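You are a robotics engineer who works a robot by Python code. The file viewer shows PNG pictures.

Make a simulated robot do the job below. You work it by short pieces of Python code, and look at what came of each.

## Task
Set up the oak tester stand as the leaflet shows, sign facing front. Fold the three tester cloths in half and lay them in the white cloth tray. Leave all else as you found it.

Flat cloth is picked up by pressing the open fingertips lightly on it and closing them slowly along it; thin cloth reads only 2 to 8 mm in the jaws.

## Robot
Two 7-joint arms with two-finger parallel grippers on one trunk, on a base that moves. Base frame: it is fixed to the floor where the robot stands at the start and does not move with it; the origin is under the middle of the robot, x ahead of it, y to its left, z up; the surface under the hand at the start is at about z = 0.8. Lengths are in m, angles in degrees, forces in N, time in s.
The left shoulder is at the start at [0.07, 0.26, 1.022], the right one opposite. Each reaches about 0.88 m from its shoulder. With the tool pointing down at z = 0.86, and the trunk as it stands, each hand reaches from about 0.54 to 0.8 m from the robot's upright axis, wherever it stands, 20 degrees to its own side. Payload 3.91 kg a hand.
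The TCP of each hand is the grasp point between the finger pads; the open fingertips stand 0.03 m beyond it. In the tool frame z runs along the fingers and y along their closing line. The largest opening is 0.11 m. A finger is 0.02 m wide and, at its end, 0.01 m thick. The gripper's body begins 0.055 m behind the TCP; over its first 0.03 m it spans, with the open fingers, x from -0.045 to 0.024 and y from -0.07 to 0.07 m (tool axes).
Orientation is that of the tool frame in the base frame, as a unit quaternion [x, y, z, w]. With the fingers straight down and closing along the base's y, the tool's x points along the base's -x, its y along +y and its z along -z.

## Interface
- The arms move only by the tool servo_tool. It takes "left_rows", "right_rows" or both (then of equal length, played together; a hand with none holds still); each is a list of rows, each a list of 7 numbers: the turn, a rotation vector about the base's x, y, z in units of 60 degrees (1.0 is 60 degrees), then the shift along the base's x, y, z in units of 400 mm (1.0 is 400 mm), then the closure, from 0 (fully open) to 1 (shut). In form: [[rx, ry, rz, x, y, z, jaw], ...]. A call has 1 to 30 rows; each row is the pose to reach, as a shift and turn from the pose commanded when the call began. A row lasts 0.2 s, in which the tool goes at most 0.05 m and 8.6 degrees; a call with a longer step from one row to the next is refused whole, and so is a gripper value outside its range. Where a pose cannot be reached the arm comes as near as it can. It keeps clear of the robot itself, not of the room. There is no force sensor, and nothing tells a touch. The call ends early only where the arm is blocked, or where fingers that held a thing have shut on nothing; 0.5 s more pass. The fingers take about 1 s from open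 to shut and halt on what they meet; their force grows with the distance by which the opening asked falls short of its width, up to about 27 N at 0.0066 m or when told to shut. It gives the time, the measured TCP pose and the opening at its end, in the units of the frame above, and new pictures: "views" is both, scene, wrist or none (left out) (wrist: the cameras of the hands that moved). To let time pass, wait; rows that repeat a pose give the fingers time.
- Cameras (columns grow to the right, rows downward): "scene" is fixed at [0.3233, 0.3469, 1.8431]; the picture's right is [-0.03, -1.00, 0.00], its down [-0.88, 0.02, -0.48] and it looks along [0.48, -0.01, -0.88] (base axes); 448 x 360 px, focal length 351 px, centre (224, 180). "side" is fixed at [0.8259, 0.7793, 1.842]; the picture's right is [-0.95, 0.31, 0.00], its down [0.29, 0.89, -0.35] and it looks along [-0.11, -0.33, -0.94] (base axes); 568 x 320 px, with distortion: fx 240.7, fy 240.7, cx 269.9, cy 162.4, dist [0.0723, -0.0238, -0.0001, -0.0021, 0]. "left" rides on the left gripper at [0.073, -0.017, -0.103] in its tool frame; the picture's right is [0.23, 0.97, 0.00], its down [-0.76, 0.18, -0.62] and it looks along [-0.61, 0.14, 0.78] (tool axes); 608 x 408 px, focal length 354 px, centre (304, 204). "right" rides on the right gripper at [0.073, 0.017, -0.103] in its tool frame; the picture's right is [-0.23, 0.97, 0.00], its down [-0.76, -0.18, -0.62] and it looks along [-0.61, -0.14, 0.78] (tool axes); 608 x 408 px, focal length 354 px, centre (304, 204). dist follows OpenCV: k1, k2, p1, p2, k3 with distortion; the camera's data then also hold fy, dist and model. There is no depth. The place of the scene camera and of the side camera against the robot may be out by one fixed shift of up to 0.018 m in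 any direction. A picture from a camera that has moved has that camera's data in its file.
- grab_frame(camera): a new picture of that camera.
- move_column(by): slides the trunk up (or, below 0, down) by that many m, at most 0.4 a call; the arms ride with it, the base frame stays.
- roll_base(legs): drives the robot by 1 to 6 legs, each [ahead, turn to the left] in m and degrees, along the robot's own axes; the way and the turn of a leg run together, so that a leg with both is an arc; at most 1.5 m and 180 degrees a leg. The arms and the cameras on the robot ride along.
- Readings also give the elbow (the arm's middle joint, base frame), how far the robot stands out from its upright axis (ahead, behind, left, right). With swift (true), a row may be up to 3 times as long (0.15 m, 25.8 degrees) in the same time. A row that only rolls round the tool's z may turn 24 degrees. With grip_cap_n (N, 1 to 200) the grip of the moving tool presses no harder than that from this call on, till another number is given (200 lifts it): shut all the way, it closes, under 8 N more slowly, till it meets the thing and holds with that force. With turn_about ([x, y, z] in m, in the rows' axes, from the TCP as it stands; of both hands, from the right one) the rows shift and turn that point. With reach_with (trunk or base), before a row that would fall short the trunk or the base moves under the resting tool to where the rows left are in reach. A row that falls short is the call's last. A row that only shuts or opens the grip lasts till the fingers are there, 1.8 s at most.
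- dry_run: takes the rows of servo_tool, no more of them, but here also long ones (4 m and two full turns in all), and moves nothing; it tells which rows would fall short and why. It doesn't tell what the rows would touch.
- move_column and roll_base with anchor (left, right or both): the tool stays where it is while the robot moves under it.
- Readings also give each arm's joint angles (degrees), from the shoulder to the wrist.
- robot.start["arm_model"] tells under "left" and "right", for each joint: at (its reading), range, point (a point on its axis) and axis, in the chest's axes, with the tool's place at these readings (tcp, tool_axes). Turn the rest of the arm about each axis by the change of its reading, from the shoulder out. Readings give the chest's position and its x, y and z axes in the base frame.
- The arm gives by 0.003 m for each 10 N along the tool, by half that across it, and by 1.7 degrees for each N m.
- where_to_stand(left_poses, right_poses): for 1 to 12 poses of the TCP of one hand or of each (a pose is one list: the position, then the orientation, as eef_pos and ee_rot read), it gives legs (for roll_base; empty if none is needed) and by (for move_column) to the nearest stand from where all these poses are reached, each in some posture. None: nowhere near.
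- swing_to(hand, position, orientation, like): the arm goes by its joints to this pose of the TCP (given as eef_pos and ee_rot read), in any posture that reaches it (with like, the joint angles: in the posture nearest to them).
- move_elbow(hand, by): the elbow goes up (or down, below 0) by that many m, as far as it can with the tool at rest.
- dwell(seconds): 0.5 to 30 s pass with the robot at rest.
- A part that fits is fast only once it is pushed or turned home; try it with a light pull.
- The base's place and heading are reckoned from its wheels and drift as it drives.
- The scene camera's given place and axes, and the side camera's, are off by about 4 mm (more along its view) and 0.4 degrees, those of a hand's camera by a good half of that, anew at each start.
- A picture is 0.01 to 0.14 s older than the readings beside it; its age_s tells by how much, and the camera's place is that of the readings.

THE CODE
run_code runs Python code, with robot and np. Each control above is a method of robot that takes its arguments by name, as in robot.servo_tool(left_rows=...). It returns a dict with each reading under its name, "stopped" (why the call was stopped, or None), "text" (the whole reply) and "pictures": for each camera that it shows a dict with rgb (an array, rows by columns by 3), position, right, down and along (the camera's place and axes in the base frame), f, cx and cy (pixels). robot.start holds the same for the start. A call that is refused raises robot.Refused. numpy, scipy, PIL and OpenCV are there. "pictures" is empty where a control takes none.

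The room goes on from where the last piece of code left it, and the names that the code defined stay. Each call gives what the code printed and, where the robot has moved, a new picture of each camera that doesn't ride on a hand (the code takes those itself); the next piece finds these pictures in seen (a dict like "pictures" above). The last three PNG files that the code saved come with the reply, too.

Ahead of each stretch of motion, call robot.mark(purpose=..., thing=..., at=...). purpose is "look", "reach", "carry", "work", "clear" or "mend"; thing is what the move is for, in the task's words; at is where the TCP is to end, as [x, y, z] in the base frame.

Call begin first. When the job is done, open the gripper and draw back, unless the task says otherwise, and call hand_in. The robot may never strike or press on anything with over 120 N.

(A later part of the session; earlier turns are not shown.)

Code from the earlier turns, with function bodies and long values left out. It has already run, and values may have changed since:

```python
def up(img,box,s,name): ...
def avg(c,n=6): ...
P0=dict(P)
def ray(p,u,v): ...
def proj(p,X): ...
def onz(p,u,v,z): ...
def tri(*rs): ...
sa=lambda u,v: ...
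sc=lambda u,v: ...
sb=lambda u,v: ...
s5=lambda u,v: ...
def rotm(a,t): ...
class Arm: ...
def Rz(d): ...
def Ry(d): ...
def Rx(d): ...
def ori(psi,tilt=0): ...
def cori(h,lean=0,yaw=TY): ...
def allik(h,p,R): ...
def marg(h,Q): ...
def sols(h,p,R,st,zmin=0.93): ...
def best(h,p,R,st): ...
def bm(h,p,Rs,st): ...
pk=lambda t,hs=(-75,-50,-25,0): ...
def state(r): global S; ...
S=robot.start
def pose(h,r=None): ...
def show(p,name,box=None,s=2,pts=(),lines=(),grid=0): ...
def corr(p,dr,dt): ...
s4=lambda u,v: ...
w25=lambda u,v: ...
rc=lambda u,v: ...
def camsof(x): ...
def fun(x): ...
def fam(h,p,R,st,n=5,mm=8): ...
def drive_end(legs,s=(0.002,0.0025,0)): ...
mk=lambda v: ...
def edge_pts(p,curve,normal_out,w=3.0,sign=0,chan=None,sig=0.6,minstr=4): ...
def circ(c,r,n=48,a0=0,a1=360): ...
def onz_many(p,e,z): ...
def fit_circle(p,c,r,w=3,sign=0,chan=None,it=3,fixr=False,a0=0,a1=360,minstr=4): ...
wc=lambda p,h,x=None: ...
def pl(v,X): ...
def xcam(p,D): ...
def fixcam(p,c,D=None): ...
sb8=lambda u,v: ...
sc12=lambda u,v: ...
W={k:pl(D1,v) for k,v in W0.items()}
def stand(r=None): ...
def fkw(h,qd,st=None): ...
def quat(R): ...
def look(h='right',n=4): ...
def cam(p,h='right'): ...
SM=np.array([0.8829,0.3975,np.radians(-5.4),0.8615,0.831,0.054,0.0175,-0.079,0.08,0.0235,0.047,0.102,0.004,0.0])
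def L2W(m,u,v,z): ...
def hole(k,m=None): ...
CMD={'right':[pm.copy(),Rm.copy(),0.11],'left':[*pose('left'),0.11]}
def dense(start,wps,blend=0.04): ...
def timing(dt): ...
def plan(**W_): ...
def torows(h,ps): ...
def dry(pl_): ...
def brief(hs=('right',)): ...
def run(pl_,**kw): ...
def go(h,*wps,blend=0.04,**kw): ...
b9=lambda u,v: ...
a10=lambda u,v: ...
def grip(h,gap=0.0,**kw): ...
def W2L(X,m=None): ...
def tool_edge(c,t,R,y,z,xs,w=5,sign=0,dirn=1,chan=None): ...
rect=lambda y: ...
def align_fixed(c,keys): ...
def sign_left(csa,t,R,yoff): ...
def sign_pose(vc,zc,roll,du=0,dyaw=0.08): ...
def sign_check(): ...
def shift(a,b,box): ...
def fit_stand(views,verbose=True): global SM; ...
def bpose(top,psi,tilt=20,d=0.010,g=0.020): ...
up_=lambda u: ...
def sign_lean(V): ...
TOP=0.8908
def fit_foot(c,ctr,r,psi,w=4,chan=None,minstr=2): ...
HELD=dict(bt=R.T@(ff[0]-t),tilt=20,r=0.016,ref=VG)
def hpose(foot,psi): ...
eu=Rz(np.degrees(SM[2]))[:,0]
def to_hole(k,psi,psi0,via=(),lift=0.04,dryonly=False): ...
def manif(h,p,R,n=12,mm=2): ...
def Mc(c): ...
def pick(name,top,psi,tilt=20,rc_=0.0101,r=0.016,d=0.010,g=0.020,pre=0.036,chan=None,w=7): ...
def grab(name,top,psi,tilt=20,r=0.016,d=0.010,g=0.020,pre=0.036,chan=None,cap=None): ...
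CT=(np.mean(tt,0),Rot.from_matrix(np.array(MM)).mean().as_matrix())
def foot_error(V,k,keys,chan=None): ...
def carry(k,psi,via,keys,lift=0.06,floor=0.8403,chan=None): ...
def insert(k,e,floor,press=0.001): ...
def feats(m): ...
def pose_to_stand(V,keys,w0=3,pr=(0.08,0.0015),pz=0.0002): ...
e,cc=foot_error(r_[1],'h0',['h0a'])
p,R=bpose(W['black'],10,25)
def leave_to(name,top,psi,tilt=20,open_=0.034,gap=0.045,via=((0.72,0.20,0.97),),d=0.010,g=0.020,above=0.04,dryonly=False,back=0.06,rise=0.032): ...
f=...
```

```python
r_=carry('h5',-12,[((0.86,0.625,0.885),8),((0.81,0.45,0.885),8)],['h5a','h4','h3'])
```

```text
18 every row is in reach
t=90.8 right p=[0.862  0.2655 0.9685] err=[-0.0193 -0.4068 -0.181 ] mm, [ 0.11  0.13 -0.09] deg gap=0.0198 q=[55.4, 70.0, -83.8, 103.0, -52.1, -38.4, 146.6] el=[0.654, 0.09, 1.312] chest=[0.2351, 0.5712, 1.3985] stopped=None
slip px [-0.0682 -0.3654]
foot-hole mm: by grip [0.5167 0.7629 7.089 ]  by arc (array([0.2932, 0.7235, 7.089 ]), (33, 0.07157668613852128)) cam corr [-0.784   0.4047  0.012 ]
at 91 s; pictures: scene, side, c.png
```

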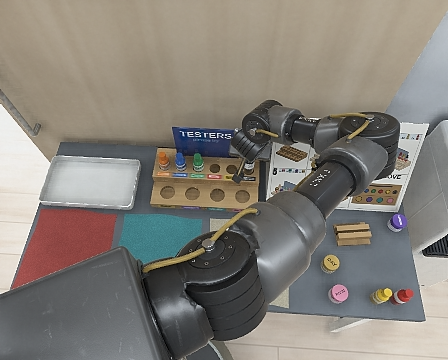

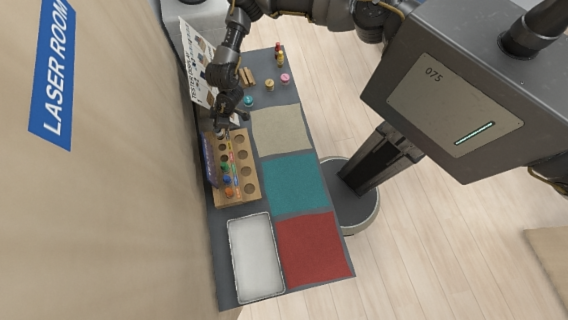

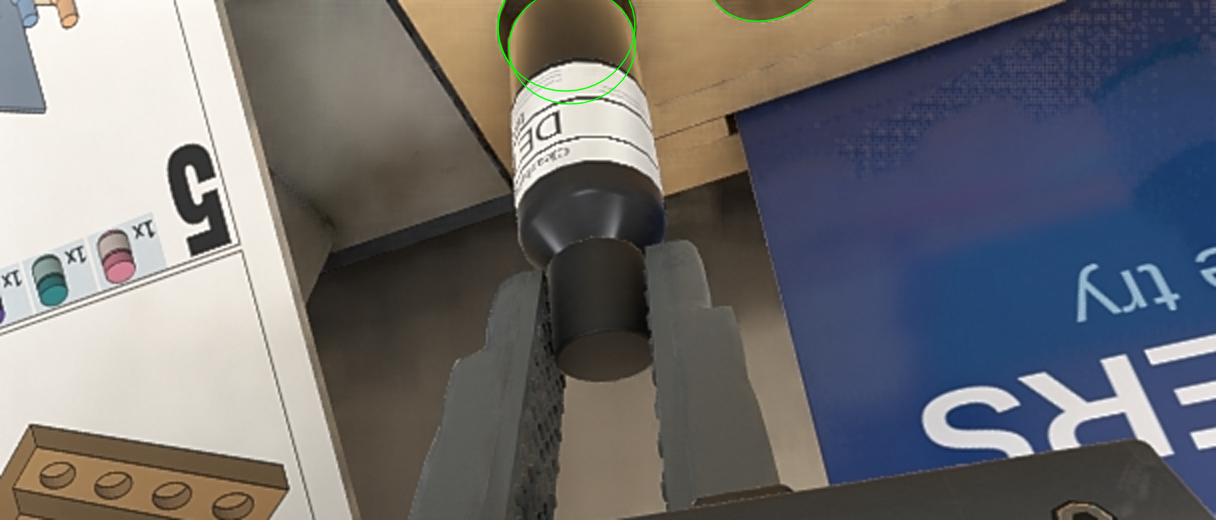

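```python
insert('h5',r_[0],0.8403)
W['yellow']=np.array([0.4755,-0.0755,TOP]);W['red']=np.array([0.4715,-0.131,TOP])
if leave_to('yellow bottle',W['yellow'],-15,20,gap=0.04,via=((0.68,0.16,0.965),)):
    pick('yellow bottle',W['yellow'],-15,pre=0.034,d=0.009)
```

```text
t=92.7 right p=[0.8617 0.2654 0.9406] err=[0.0857 0.2364 1.4195] mm, [ 0.07 -0.2  -0.09] deg gap=0.0198 q=[52.0, 68.4, -84.6, 99.7, -46.0, -39.1, 143.0] el=[0.6539, 0.095, 1.298] chest=[0.2348, 0.5716, 1.3986] stopped=None
16 every row is in reach
t=93.5 right p=[0.8619 0.2653 0.9403] err=[0.2857 0.1364 0.1195] mm, [-0.03  0.15 -0.01] deg gap=0.0338 q=[52.2, 68.3, -84.6, 99.5, -46.5, -38.8, 143.1] el=[0.654, 0.096, 1.297] chest=[0.235, 0.5714, 1.3985] stopped=None
t=97.2 right p=[ 0.4689 -0.0735  0.94  ] err=[0.0073 0.2296 0.4061] mm, [0.17 0.12 0.21] deg gap=0.041 q=[-5.1, 88.8, -126.3, 93.5, 58.4, -14.8, 122.0] el=[0.524, 0.001, 1.368] chest=[0.2352, 0.5715, 1.3997] stopped=None
top (array([ 0.4753, -0.0766,  0.8908]), np.float64(0.010456286269048648), 57, 0.1382108387885748) [-0.2403 -1.0524  0.    ]
t=98.6 right p=[ 0.4687 -0.0752  0.9008] err=[ 0.0476 -0.418   0.2061] mm, [0.08 0.13 0.08] deg gap=0.0331 q=[-5.6, 83.3, -125.1, 87.0, 56.6, -16.5, 125.8] el=[0.52, 0.004, 1.332] chest=[0.2352, 0.5713, 1.3997] stopped=None
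t=99.2 right p=[ 0.4689 -0.0752  0.9005] err=[ 0.2476 -0.418  -0.0939] mm, [0.08 0.13 0.08] deg gap=0.0201 q=[-5.5, 83.2, -125.0, 87.0, 56.5, -16.5, 125.9] el=[0.52, 0.004, 1.332] chest=[0.2351, 0.5714, 1.3997] stopped=None
foot (array([ 0.4754, -0.0766,  0.8008]), 0.016, 60, 0.07071521809822248) [ 0.109  -0.0496]
bt [ 0.0289 -0.0008  0.0957]
at 99 s; pictures: scene, side, a.png, b.png
```

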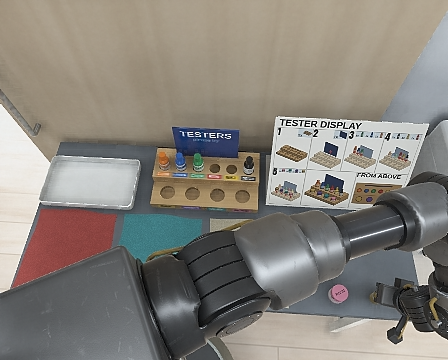

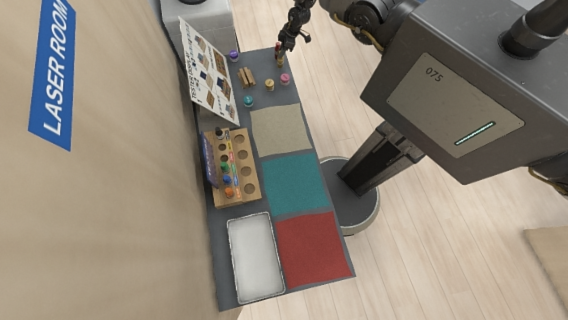

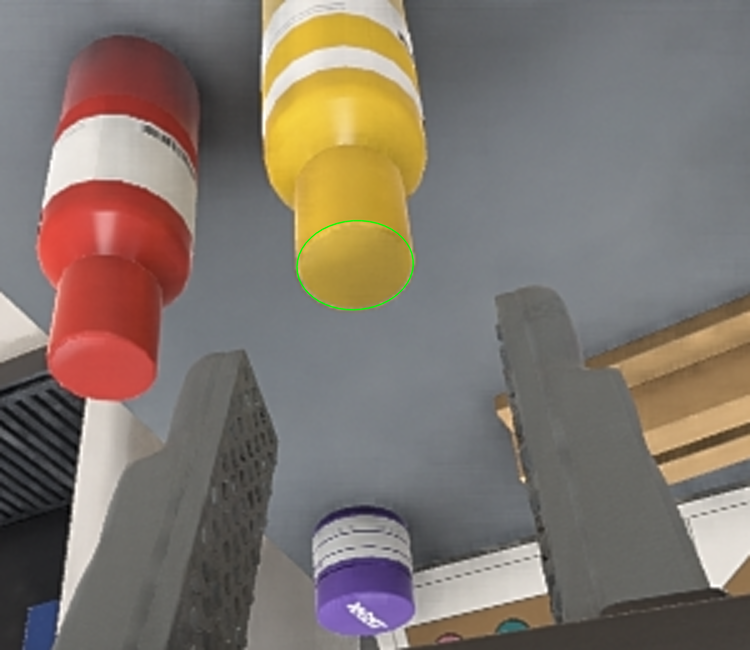

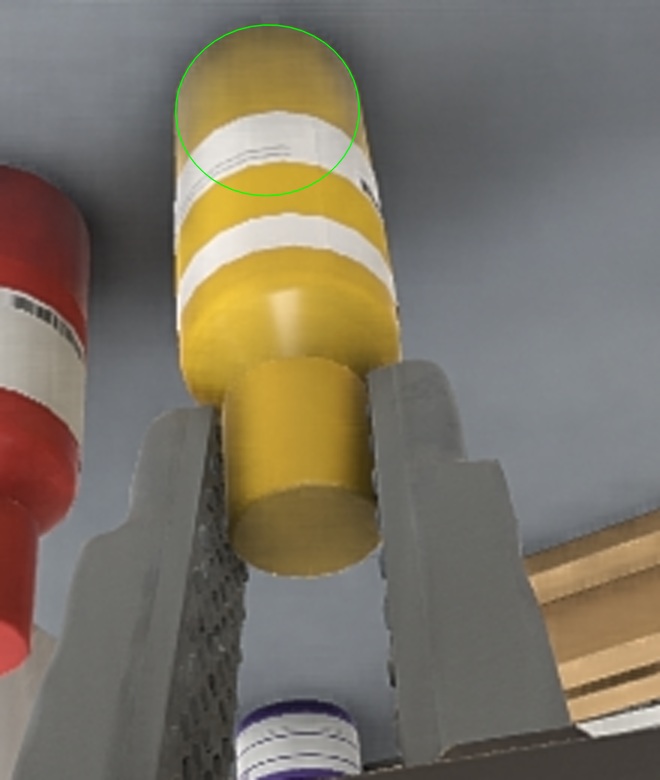

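```python
r_=carry('h4',2,[((0.70,0.20,0.885),2)],['h4a','h3'],lift=0.075)
```

```text
19 every row is in reach
t=103.3 right p=[0.8684 0.3181 0.9684] err=[ 0.3196 -0.1845 -0.1248] mm, [ 0.13 -0.03 -0.12] deg gap=0.0198 q=[38.2, 61.8, -52.5, 98.8, -66.2, -37.3, 130.0] el=[0.651, 0.114, 1.254] chest=[0.2353, 0.5714, 1.3997] stopped=None
slip px [ 1.174  -0.2963]
foot-hole mm: by grip [1.4289 0.5429 7.2579]  by arc (array([1.2544, 0.8239, 7.2579]), (60, 0.06524035856324793)) cam corr [-0.4454  0.0192  0.1545]
at 103 s; pictures: scene, side, c.png
```

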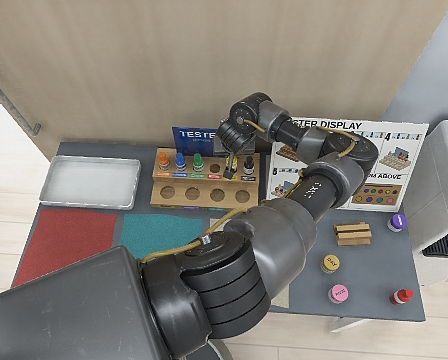

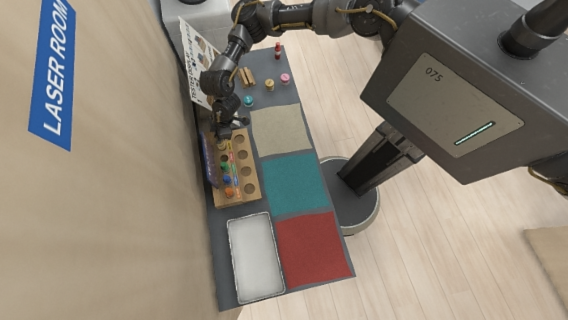

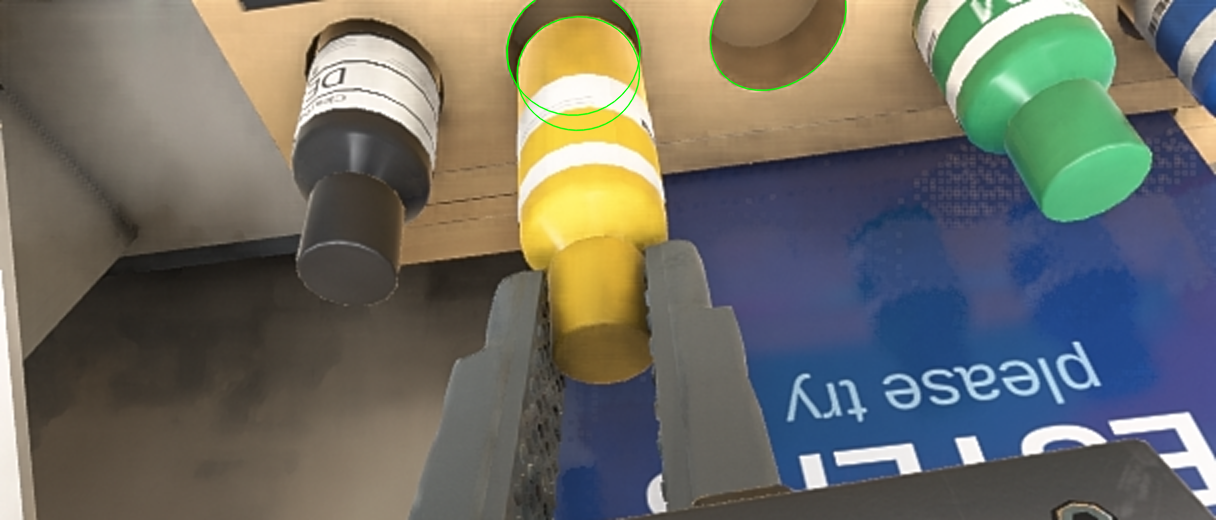

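```python
e=r_[0].copy();e[0]-=0.0002
insert('h4',e,0.8403)
W['red']=np.array([0.4715,-0.132,TOP])
if leave_to('red bottle',W['red'],-20,20,gap=0.042,via=((0.70,0.19,0.965),)):
    pick('red bottle',W['red'],-20,pre=0.035,d=0.009)
```

```text
t=105.1 right p=[0.8666 0.3176 0.9405] err=[-0.3387 -0.0011  1.6446] mm, [ 0.04 -0.17 -0.25] deg gap=0.0198 q=[35.3, 60.5, -53.3, 95.7, -60.3, -38.0, 125.3] el=[0.646, 0.117, 1.241] chest=[0.2342, 0.5717, 1.3998] stopped=None
18 every row is in reach
t=105.9 right p=[0.8667 0.3177 0.9398] err=[-0.2387  0.0989 -0.0554] mm, [ 0.04 -0.17 -0.25] deg gap=0.0338 q=[35.3, 60.5, -53.3, 95.8, -60.3, -38.1, 125.4] el=[0.646, 0.117, 1.241] chest=[0.235, 0.5715, 1.3996] stopped=None
t=110.0 right p=[ 0.4653 -0.1297  0.94  ] err=[ 0.2279 -0.0396  0.4061] mm, [0.02 0.25 0.24] deg gap=0.0418 q=[-25.0, 86.4, -109.9, 80.9, 58.5, -11.3, 136.2] el=[0.514, -0.001, 1.356] chest=[0.2353, 0.5716, 1.3997] stopped=None
top (array([ 0.4724, -0.1323,  0.8908]), np.float64(0.010344481677803738), 57, 0.11283939577583224) [ 0.9185 -0.344   0.    ]
t=111.6 right p=[ 0.4659 -0.1305  0.9004] err=[-0.0906 -0.4956 -0.1939] mm, [ 0.09 -0.24  0.03] deg gap=0.0338 q=[-19.9, 81.2, -113.5, 74.3, 56.2, -12.2, 139.2] el=[0.503, 0.001, 1.322] chest=[0.2351, 0.5711, 1.3986] stopped=None
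t=112.4 right p=[ 0.466  -0.1294  0.9005] err=[ 0.0094  0.6044 -0.0939] mm, [-0.02 -0.22  0.01] deg gap=0.0201 q=[-19.8, 81.3, -113.4, 74.6, 56.1, -12.3, 139.0] el=[0.504, 0.001, 1.322] chest=[0.2352, 0.5714, 1.3987] stopped=None
foot (array([ 0.4726, -0.1309,  0.8008]), 0.016, 60, 0.06737725217241704) [0.2301 1.41  ]
bt [ 0.029  -0.0003  0.0955]
at 112 s; pictures: scene, side, a.png, b.png
```

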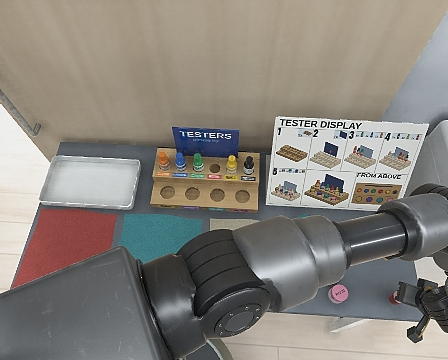

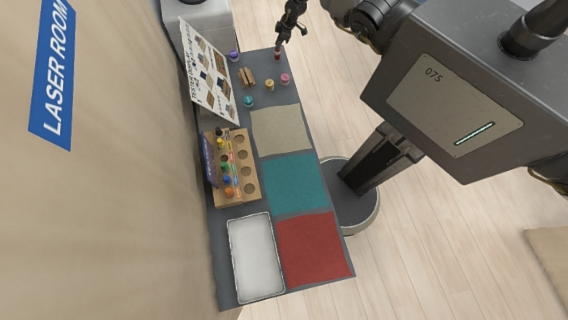

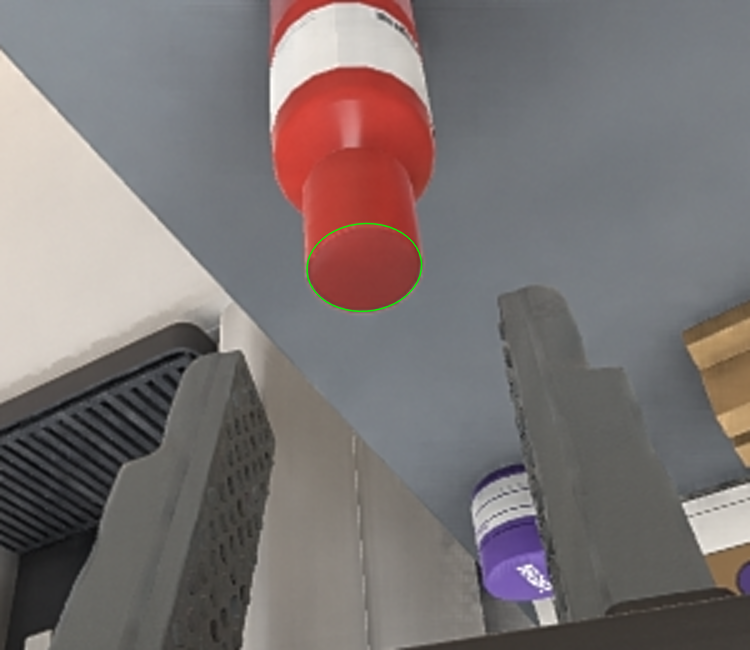

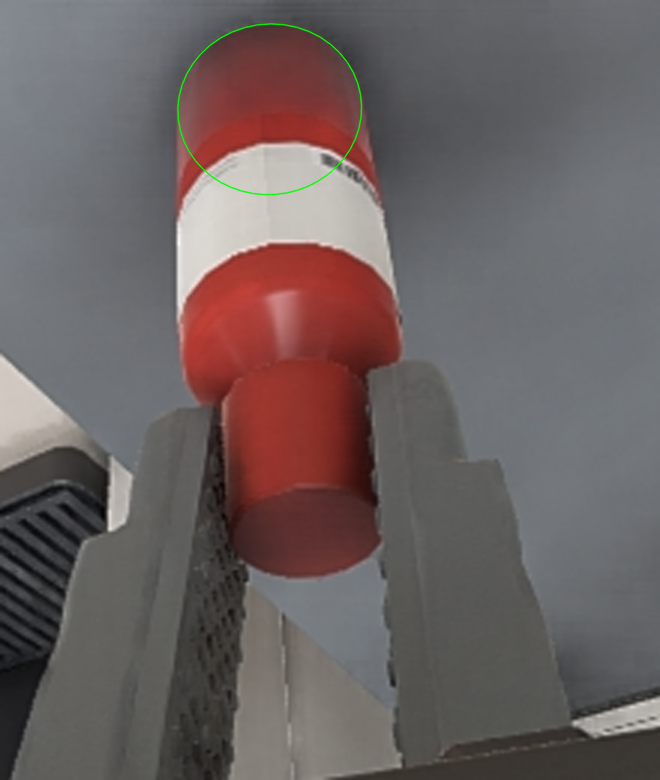

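```python
r_=carry('h3',3,[((0.70,0.21,0.885),3)],['h3a'],lift=0.075)
```

```text
21 every row is in reach
t=117.1 right p=[0.8732 0.3715 0.9684] err=[ 0.0627 -0.0133  0.0304] mm, [0.14 0.08 0.17] deg gap=0.0198 q=[47.6, 56.3, -62.3, 97.9, -68.8, -38.4, 136.3] el=[0.682, 0.151, 1.251] chest=[0.2352, 0.5717, 1.3977] stopped=None
slip px [-0.1301 -0.4713]
foot-hole mm: by grip [0.7132 1.1714 6.946 ]  by arc (array([0.5781, 1.0854, 6.946 ]), (60, 0.06447153897769405)) cam corr [-0.3587  0.3866 -0.0782]
at 117 s; pictures: scene, side, c.png
```

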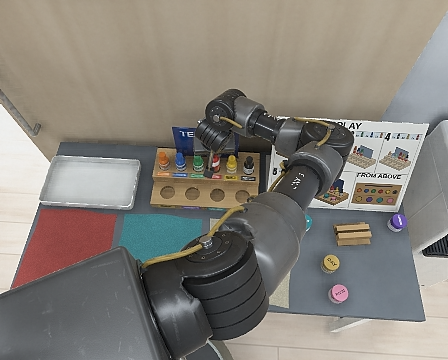

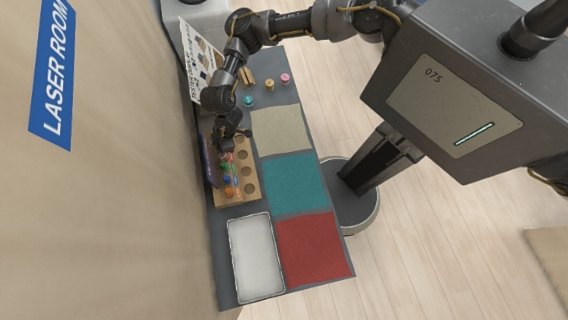

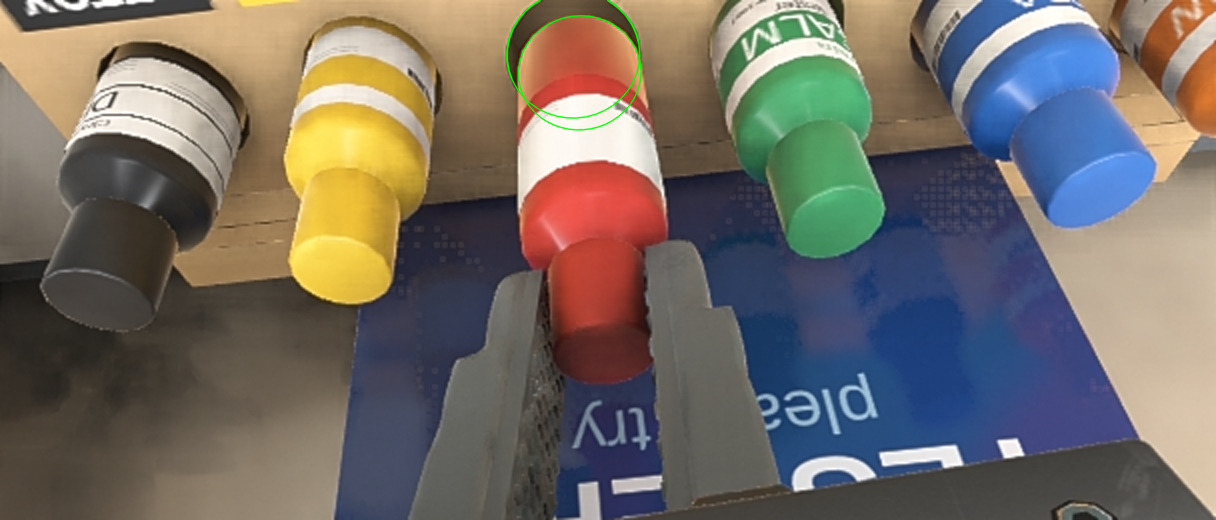

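```python
insert('h3',r_[0],0.8403)
JT=0.8418
W['pink']=np.array([0.486,0.0345,JT]);W['day']=np.array([0.571,0.043,JT]);W['teal']=np.array([0.699,0.103,JT]);W['purple']=np.array([0.689,-0.189,JT])
if leave_to('pink ROSE jar',W['pink'],-15,20,gap=0.07,via=((0.70,0.23,0.95),),d=0.008,g=0.022,above=0.035):
    V=look();c=cam(V);f=fit_circle(c,W['pink'],0.022,w=7,minstr=2);print(f)
    ff=fit_foot(c,np.r_[f[0][:2],0.8008],0.022,0);print(ff)
    show(c,'a.png',(100,0,500,300),3,lines=[circ(f[0],f[1])[0],circ(np.r_[f[0][:2],0.8008],0.022)[0]])
```

```text
t=118.9 right p=[0.8722 0.3704 0.9405] err=[-0.2916  0.0152  1.4879] mm, [ 0.14 -0.05  0.17] deg gap=0.0198 q=[44.6, 55.3, -62.9, 94.7, -62.9, -39.2, 131.6] el=[0.676, 0.153, 1.238] chest=[0.2344, 0.5716, 1.3978] stopped=None
16 every row is in reach
t=119.9 right p=[0.8722 0.3707 0.9398] err=[-0.2916  0.3152 -0.2121] mm, [ 0.03 -0.06  0.15] deg gap=0.0338 q=[44.6, 55.3, -63.0, 94.8, -62.9, -39.4, 131.6] el=[0.676, 0.153, 1.238] chest=[0.235, 0.5715, 1.3977] stopped=None
t=123.5 right p=[0.4788 0.0363 0.8894] err=[ 0.0681 -0.1475 -0.0732] mm, [ 0.21  0.12 -0.01] deg gap=0.0699 q=[-20.6, 84.3, -97.1, 107.8, 50.1, -28.5, 108.2] el=[0.517, 0.002, 1.335] chest=[0.2353, 0.5715, 1.3977] stopped=None
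(array([0.4881, 0.0325, 0.8418]), np.float64(0.022394354506551143), 57, 0.10938758639298524)
(array([0.4887, 0.0319, 0.8008]), 0.022, 49, 0.18355596274094443)
at 124 s; pictures: scene, side, a.png
```

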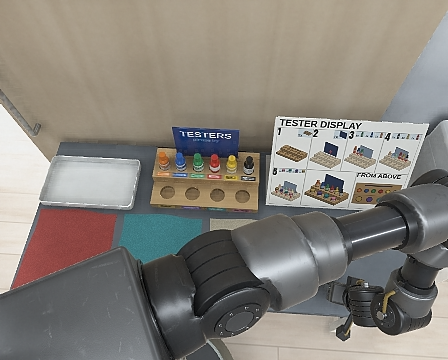

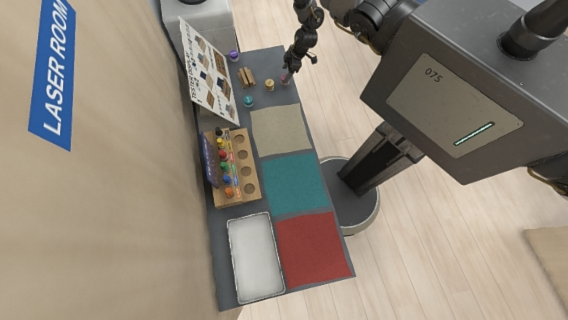

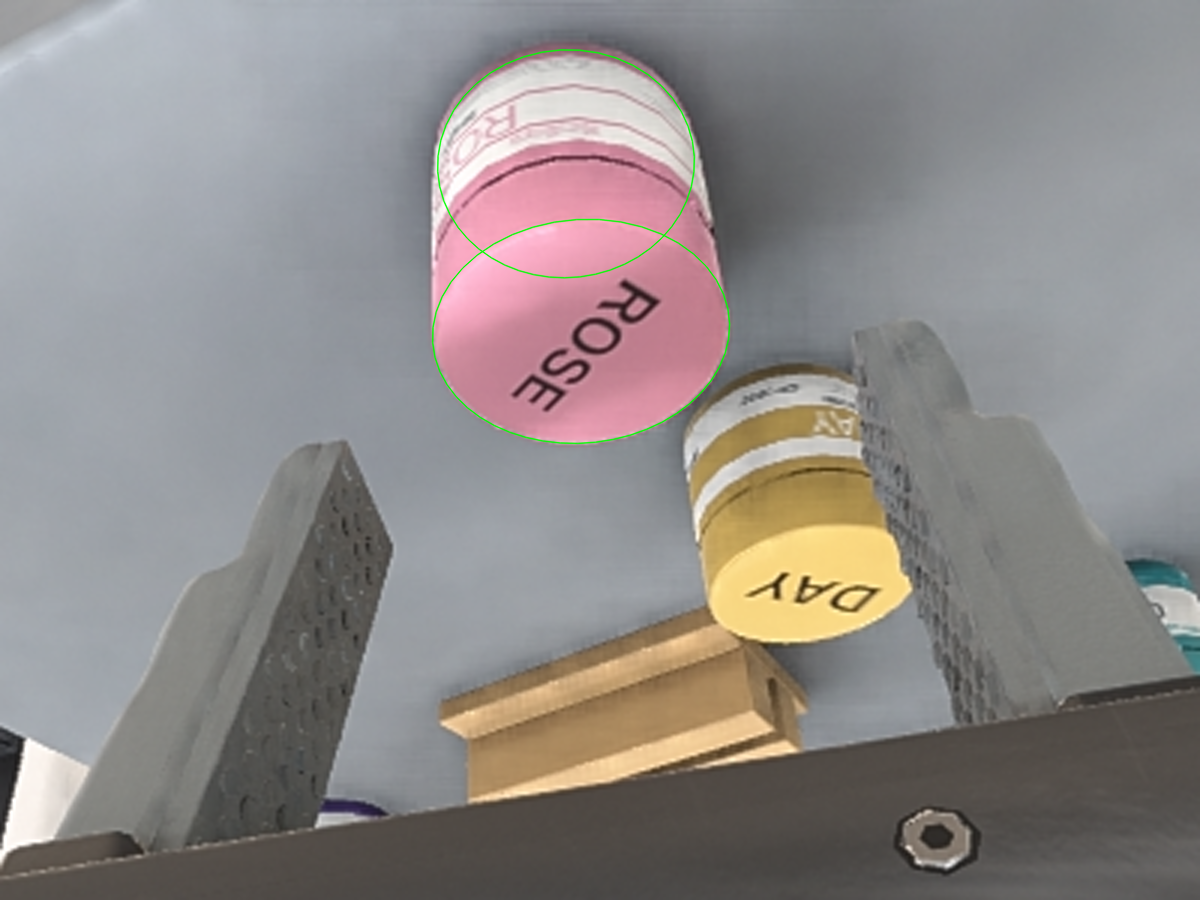

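```python
CH={'pink':[1,-1,0],'teal':[-1,1,0],'purple':[0,-1,1],'day':[1,0,-1]}
def fit_foot(c,ctr,r,psi,w=4,chan=None,minstr=1.5):
    d=c['position'][:2]-ctr[:2];a=np.degrees(np.arctan2(d[1],d[0]))
    return fit_circle(c,ctr,r,w=w,fixr=True,a0=a-85,a1=a+85,chan=chan,minstr=minstr,sign=-1 if chan is not None else 0)
for z in (0.8418,0.843,0.844,0.845): print(z,fit_circle(c,np.r_[f[0][:2],z],0.022,w=4,minstr=2))
ff=fit_foot(c,np.r_[f[0][:2],0.8008],0.022,0,chan=CH['pink']);print(ff)
show(c,'a.png',(230,0,360,160),7,lines=[circ(ff[0],0.022)[0]])
```

```text
0.8418 (array([0.4881, 0.0325, 0.8418]), np.float64(0.022393259339649606), 57, 0.11024982874816362)
0.843 (array([0.487, 0.033, 0.843]), np.float64(0.022169502330160615), 57, 0.10866432057943243)
0.844 (array([0.4862, 0.0334, 0.844 ]), np.float64(0.02198320126061877), 57, 0.1061166374952266)
0.845 (array([0.4853, 0.0338, 0.845 ]), np.float64(0.021796584331434787), 57, 0.10512827794452105)
(array([0.4871, 0.0331, 0.8008]), 0.022, 57, 0.10339006075758828)
at 124 s; pictures: a.png
```

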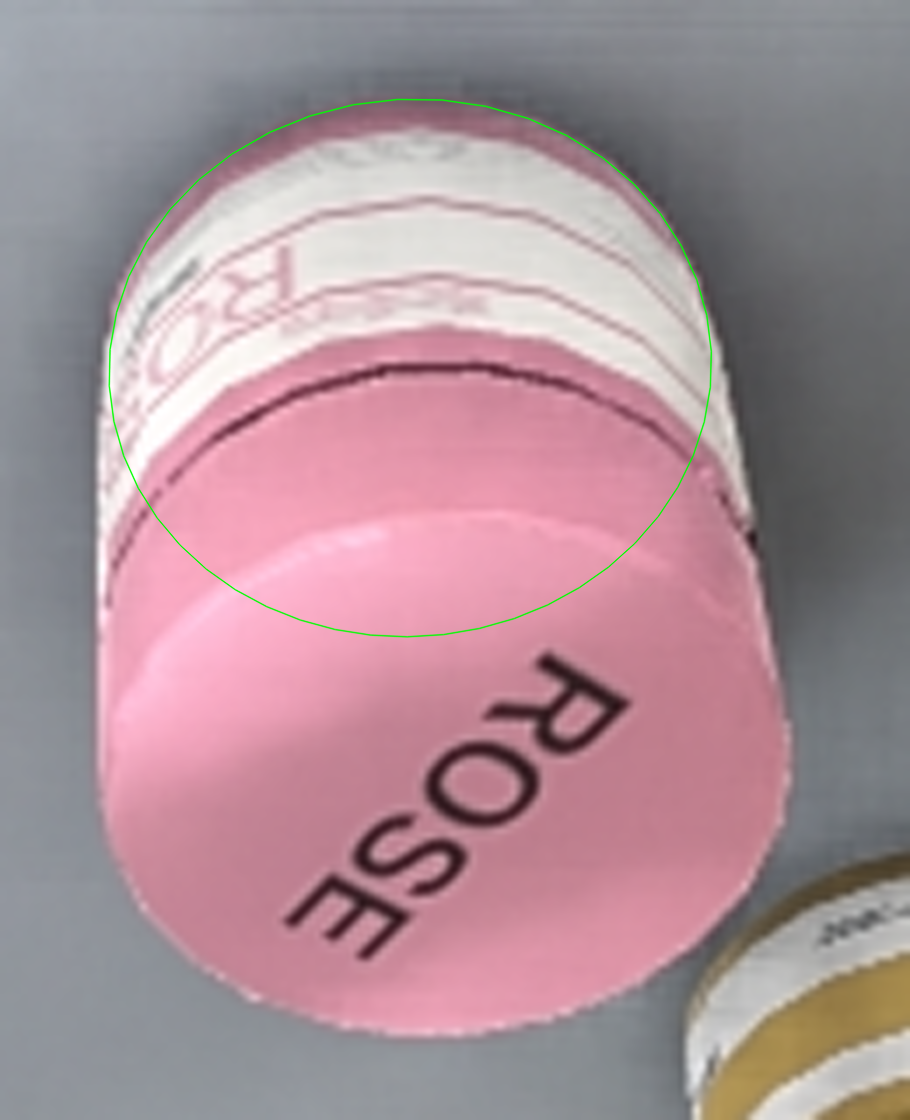

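```python
JT=0.843
grab('pink ROSE jar',np.array([0.487,0.033,JT]),-15,20,r=0.022,d=0.008,g=0.022,pre=0.06,chan=CH['pink'])
def carry(k,psi,via,keys,lift=0.06,floor=0.8403,chan=None,box=(268,40,320,85)):
    robot.mark(purpose='carry',thing=HELD['name'],at=hpose(np.r_[hole(k)[:2],floor],psi)[0].tolist())
    t0=S['time'];to_hole(k,psi,HELD['psi'],via=via,lift=lift)
    if S['time']==t0: return None
    V=look();print('slip px',shift(HELD['ref'],V,box))
    e,cc=foot_error(V,k,keys,chan)
    return e,V
JB=(268,95,330,150)
r_=carry('j3',-2,[((0.62,0.18,0.872),-3)],['j3a','j2'],lift=0.065,floor=0.8175,chan=CH['pink'],box=JB)
```

```text
t=124.8 right p=[0.4794 0.0355 0.8556] err=[-0.3319  0.5525 -0.0732] mm, [-0.05  0.02  0.05] deg gap=0.06 q=[-15.4, 79.9, -100.3, 101.8, 47.3, -29.0, 110.9] el=[0.511, 0.007, 1.306] chest=[0.235, 0.5715, 1.3981] stopped=None
t=125.9 right p=[0.4794 0.0352 0.8555] err=[-0.3319  0.2525 -0.1732] mm, [-0.05  0.02  0.05] deg gap=0.0426 q=[-15.4, 79.9, -100.3, 101.7, 47.2, -28.9, 111.0] el=[0.511, 0.007, 1.307] chest=[0.2351, 0.5714, 1.3981] stopped=None
foot (array([0.4868, 0.0333, 0.8008]), 0.022, 57, 0.09896511361276798) [-0.2264  0.3218]
bt [ 0.0126 -0.0005  0.0537]
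15 every row is in reach
t=129.3 right p=[0.7853 0.2873 0.891 ] err=[ 0.1338  0.5049 -0.2945] mm, [ 0.04 -0.17 -0.2 ] deg gap=0.0426 q=[28.3, 67.2, -65.9, 105.1, -42.5, -42.4, 129.6] el=[0.615, 0.081, 1.251] chest=[0.2351, 0.5715, 1.3971] stopped=None
slip px [-0.4579 -0.2545]
foot-hole mm: by grip [1.0791 1.3396 6.9574]  by arc (array([0.726 , 1.3911, 6.9574]), (54, 0.10209938805955804)) cam corr [-0.3789  0.1492  0.0764]
at 129 s; pictures: scene, side, b.png, c.png
```

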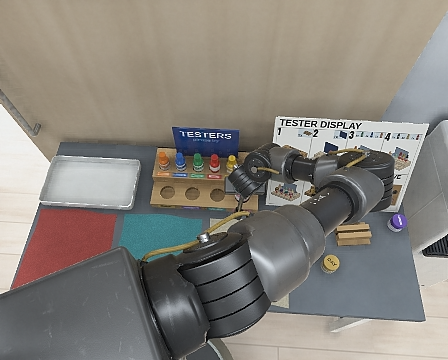

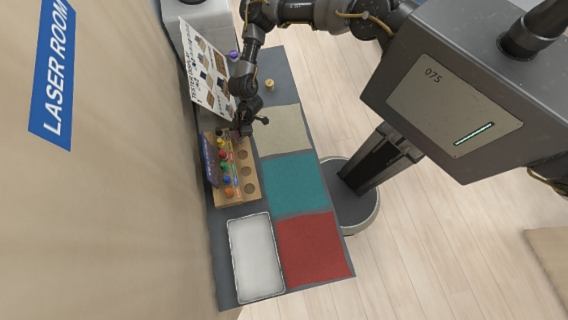

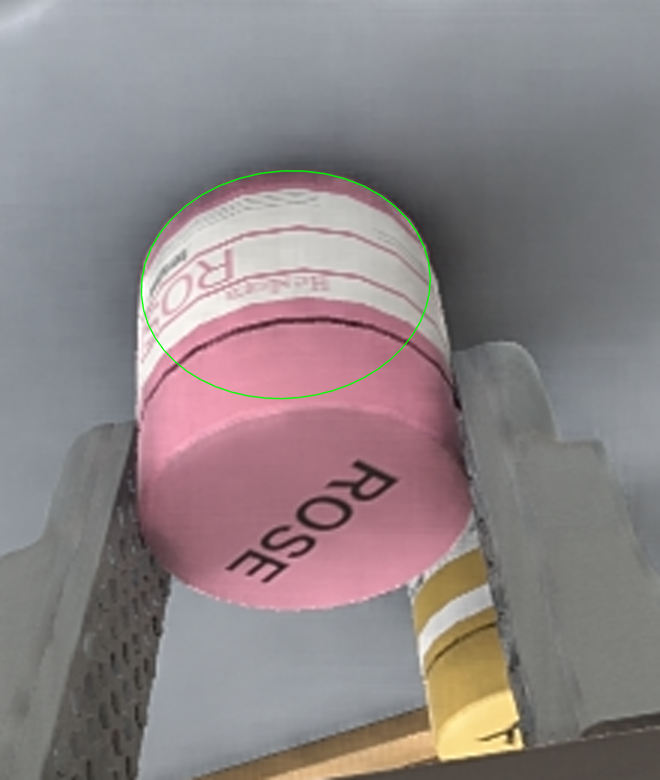

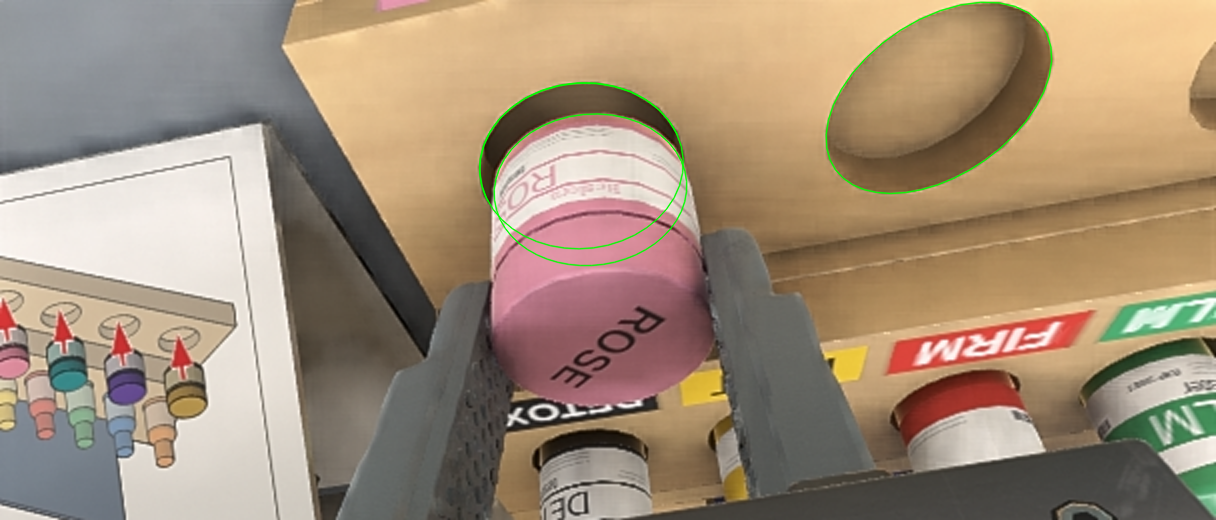

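```python
insert('j3',r_[0],0.8168)
V=look();show(cam(V),'a.png',(100,0,500,280),2.5)
# the white machine beside the table
cs_=fixcam(P0['scene'],'scene');cd_=fixcam(P0['side'],'side')
show(cs_,'b.png',(380,100,448,270),6);show(cd_,'c.png',(150,0,290,70),8)
```

```text
t=130.8 right p=[0.7843 0.2853 0.8715] err=[ 0.0363 -0.1297  0.861 ] mm, [ 0.02 -0.17 -0.09] deg gap=0.0426 q=[26.6, 65.9, -66.6, 102.1, -38.2, -42.0, 126.0] el=[0.612, 0.085, 1.241] chest=[0.2349, 0.5715, 1.3972] stopped=None
at 131 s; pictures: scene, side, a.png, b.png, c.png
```

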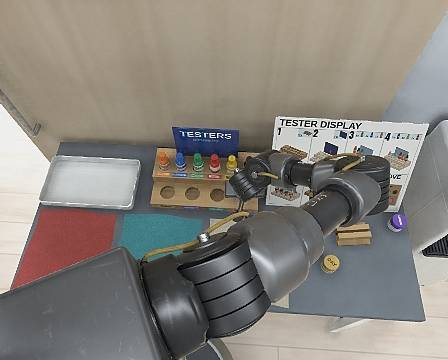

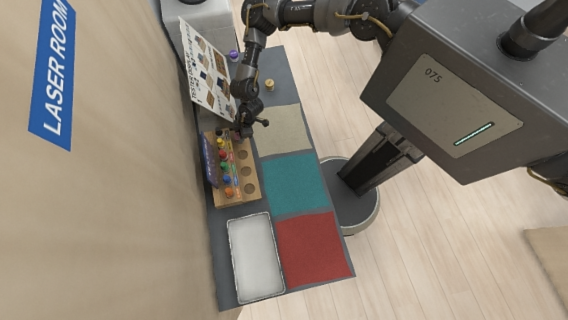

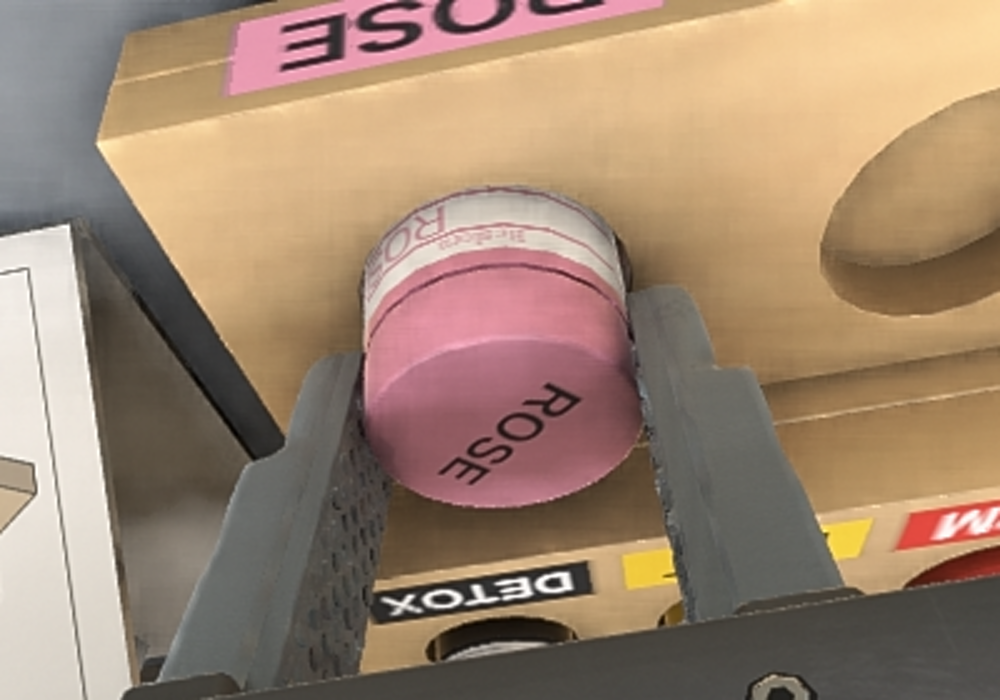

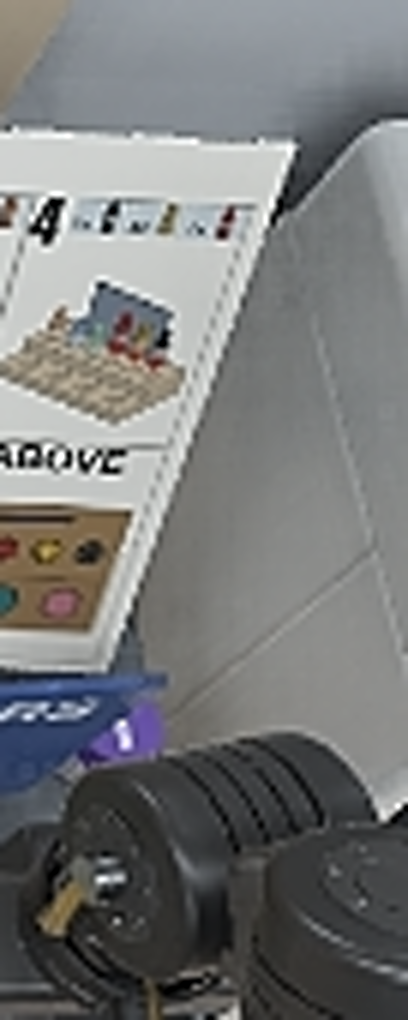

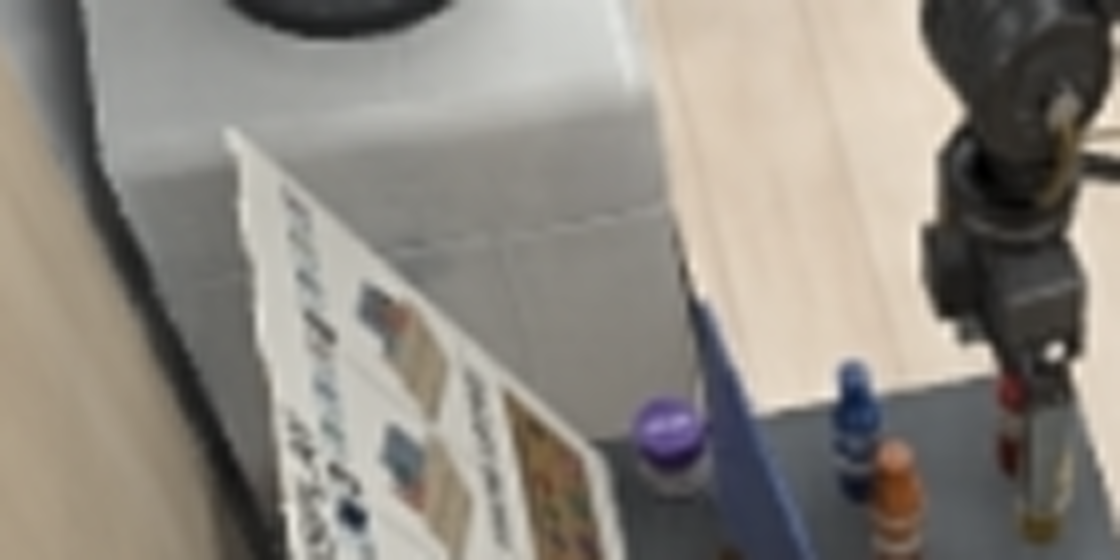

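```python
print(tri(ray(cs_,380+372/6,100+552/6),ray(cd_,150+495/8,238/8)),tri(ray(cs_,380+385/6,100+125/6),ray(cd_,150+110/8,165/8)))
def pickjar(name,k,psi):
    V=look();c=cam(V);top=np.r_[W[k][:2],JT]
    f=fit_circle(c,top,0.022,w=7,minstr=2);ff=fit_foot(c,np.r_[f[0][:2],0.8008],0.022,0,chan=CH[k]);print(f,ff)
    show(c,'a.png',(150,0,450,260),2.5,lines=[circ(f[0],f[1])[0],circ(ff[0],0.022)[0]])
    assert abs(f[1]-0.0221)<0.0006 and np.linalg.norm(f[0]-top)<0.007 and np.linalg.norm((f[0]-ff[0])[:2])<0.002
    grab(name,f[0],psi,20,r=0.022,d=0.008,g=0.022,pre=0.06,chan=CH[k])
for k in CH: W[k][2]=JT
if leave_to('teal CLAY jar',W['teal'],-10,20,open_=0.058,gap=0.07,via=(),d=0.008,g=0.022,above=0.04,back=0.05,rise=0.036):
    pickjar('teal CLAY jar','teal',-10)
    r_=carry('j2',0,[((0.705,0.24,0.865),0)],['j2a','j1'],lift=0.05,floor=0.8168,chan=CH['teal'],box=JB)
```

```text
(array([ 0.7588, -0.314 ,  0.8889]), [0.0014, 0.0014]) (array([ 0.9652, -0.3461,  0.9643]), [0.0011, 0.0011])
9 every row is in reach
t=131.5 right p=[0.7843 0.2855 0.8712] err=[ 0.0363  0.0703 -0.439 ] mm, [ 0.02 -0.17 -0.09] deg gap=0.0578 q=[26.6, 65.8, -66.6, 102.2, -38.2, -42.1, 126.0] el=[0.612, 0.085, 1.241] chest=[0.2352, 0.5714, 1.3971] stopped=None
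t=134.1 right p=[0.6915 0.1039 0.896 ] err=[-0.0899 -0.4066  0.3268] mm, [-0.09  0.23  0.07] deg gap=0.0707 q=[5.4, 88.7, -73.7, 106.7, -5.3, -28.5, 122.1] el=[0.555, 0.014, 1.36] chest=[0.2351, 0.5712, 1.3971] stopped=None
(array([0.6987, 0.1016, 0.843 ]), np.float64(0.021930264369648154), 54, 0.11657760983013744) (array([0.6995, 0.1011, 0.8008]), 0.022, 54, 0.2713371119289713)
t=135.1 right p=[0.6918 0.1025 0.8555] err=[ 0.5372 -0.4131 -0.1732] mm, [-0.11  0.23  0.18] deg gap=0.0616 q=[4.5, 82.9, -74.0, 99.8, -3.4, -27.2, 119.8] el=[0.555, 0.02, 1.322] chest=[0.2352, 0.5714, 1.3971] stopped=None
t=136.3 right p=[0.6913 0.1025 0.8555] err=[ 0.0372 -0.4131 -0.1732] mm, [-0.11  0.23  0.18] deg gap=0.0422 q=[4.4, 82.9, -74.0, 99.8, -3.4, -27.2, 119.8] el=[0.555, 0.02, 1.322] chest=[0.2351, 0.5714, 1.3971] stopped=None
foot (array([0.7006, 0.1009, 0.8008]), 0.022, 53, 0.19625210307385596) [ 1.9281 -0.7366]
bt [ 0.0107 -0.0008  0.0544]
12 every row is in reach
t=139.2 right p=[0.7903 0.3669 0.891 ] err=[ 0.016   0.4897 -0.2695] mm, [-0.11 -0.15 -0.02] deg gap=0.0422 q=[33.9, 56.7, -65.7, 104.2, -54.7, -48.8, 137.2] el=[0.644, 0.134, 1.213] chest=[0.2352, 0.5718, 1.3982] stopped=None
slip px [-0.2273 -0.2124]
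foot-hole mm: by grip [0.9088 1.7727 6.7097]  by arc (array([0.8278, 1.7158, 6.7097]), (53, 0.11082880751788275)) cam corr [-0.2775  0.6889 -0.0553]
at 139 s; pictures: scene, side, a.png, b.png, c.png
```

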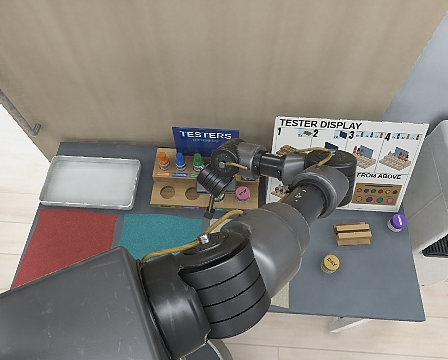

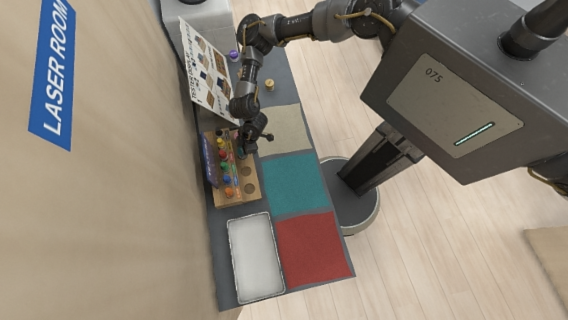

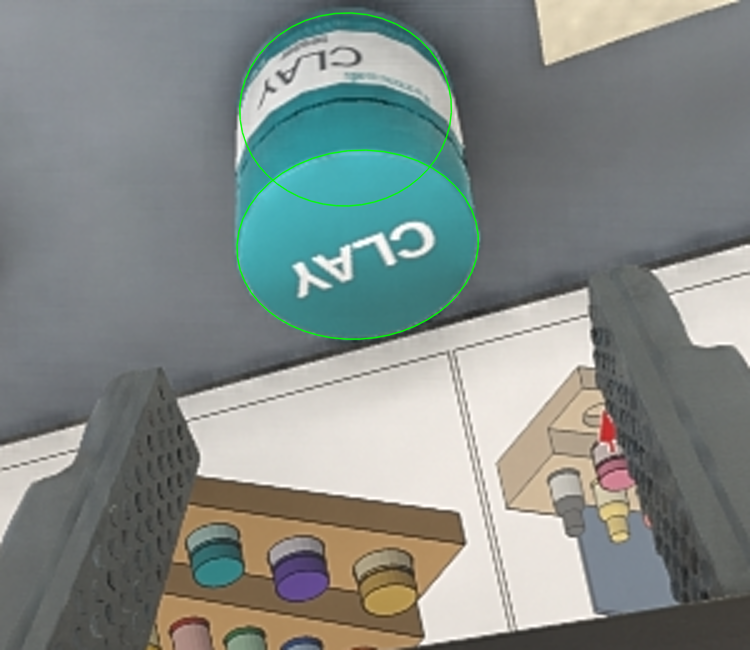

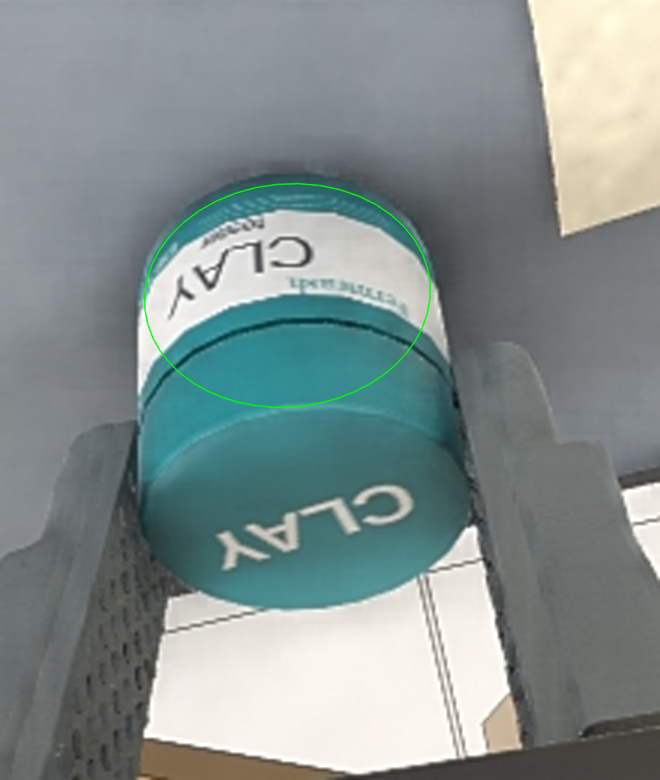

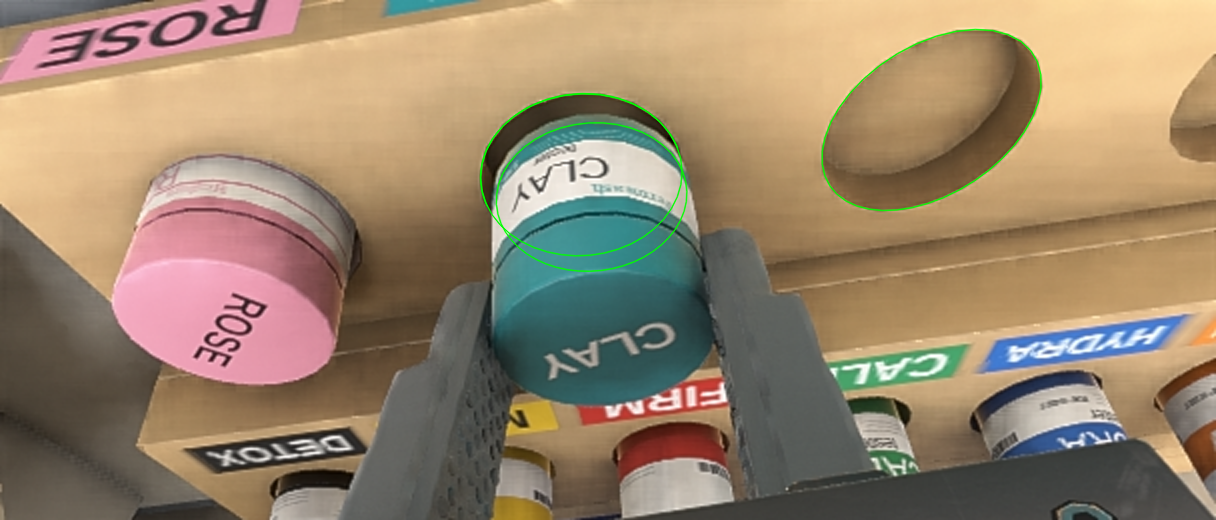

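```python
BTJ=np.array([0.0125,-0.0005,0.0537])
HELD['bt']=BTJ.copy();HELD['fc']=CT[1].T@(BTJ-CT[0])
_ff=fit_foot
def fit_foot(c,ctr,r,psi,w=4,chan=None,minstr=1.5):
    if r>0.02: return (np.array(ctr,float),r,0,0)
    return _ff(c,ctr,r,psi,w,chan,minstr)
e,cc=foot_error(r_[1],'j2',['j2a','j1'])
show(cc,'a.png',(230,30,360,160),7,lines=[circ(hole('j2')+e,0.022)[0],feats(SM)['j2a'][0]])
```

```text
foot-hole mm: by grip [-1.0289  2.026   6.7415]  by arc (array([-1.0289,  2.026 ,  6.7415]), (0, 0)) cam corr [-0.2775  0.6889 -0.0553]
at 139 s; pictures: c.png, a.png
```

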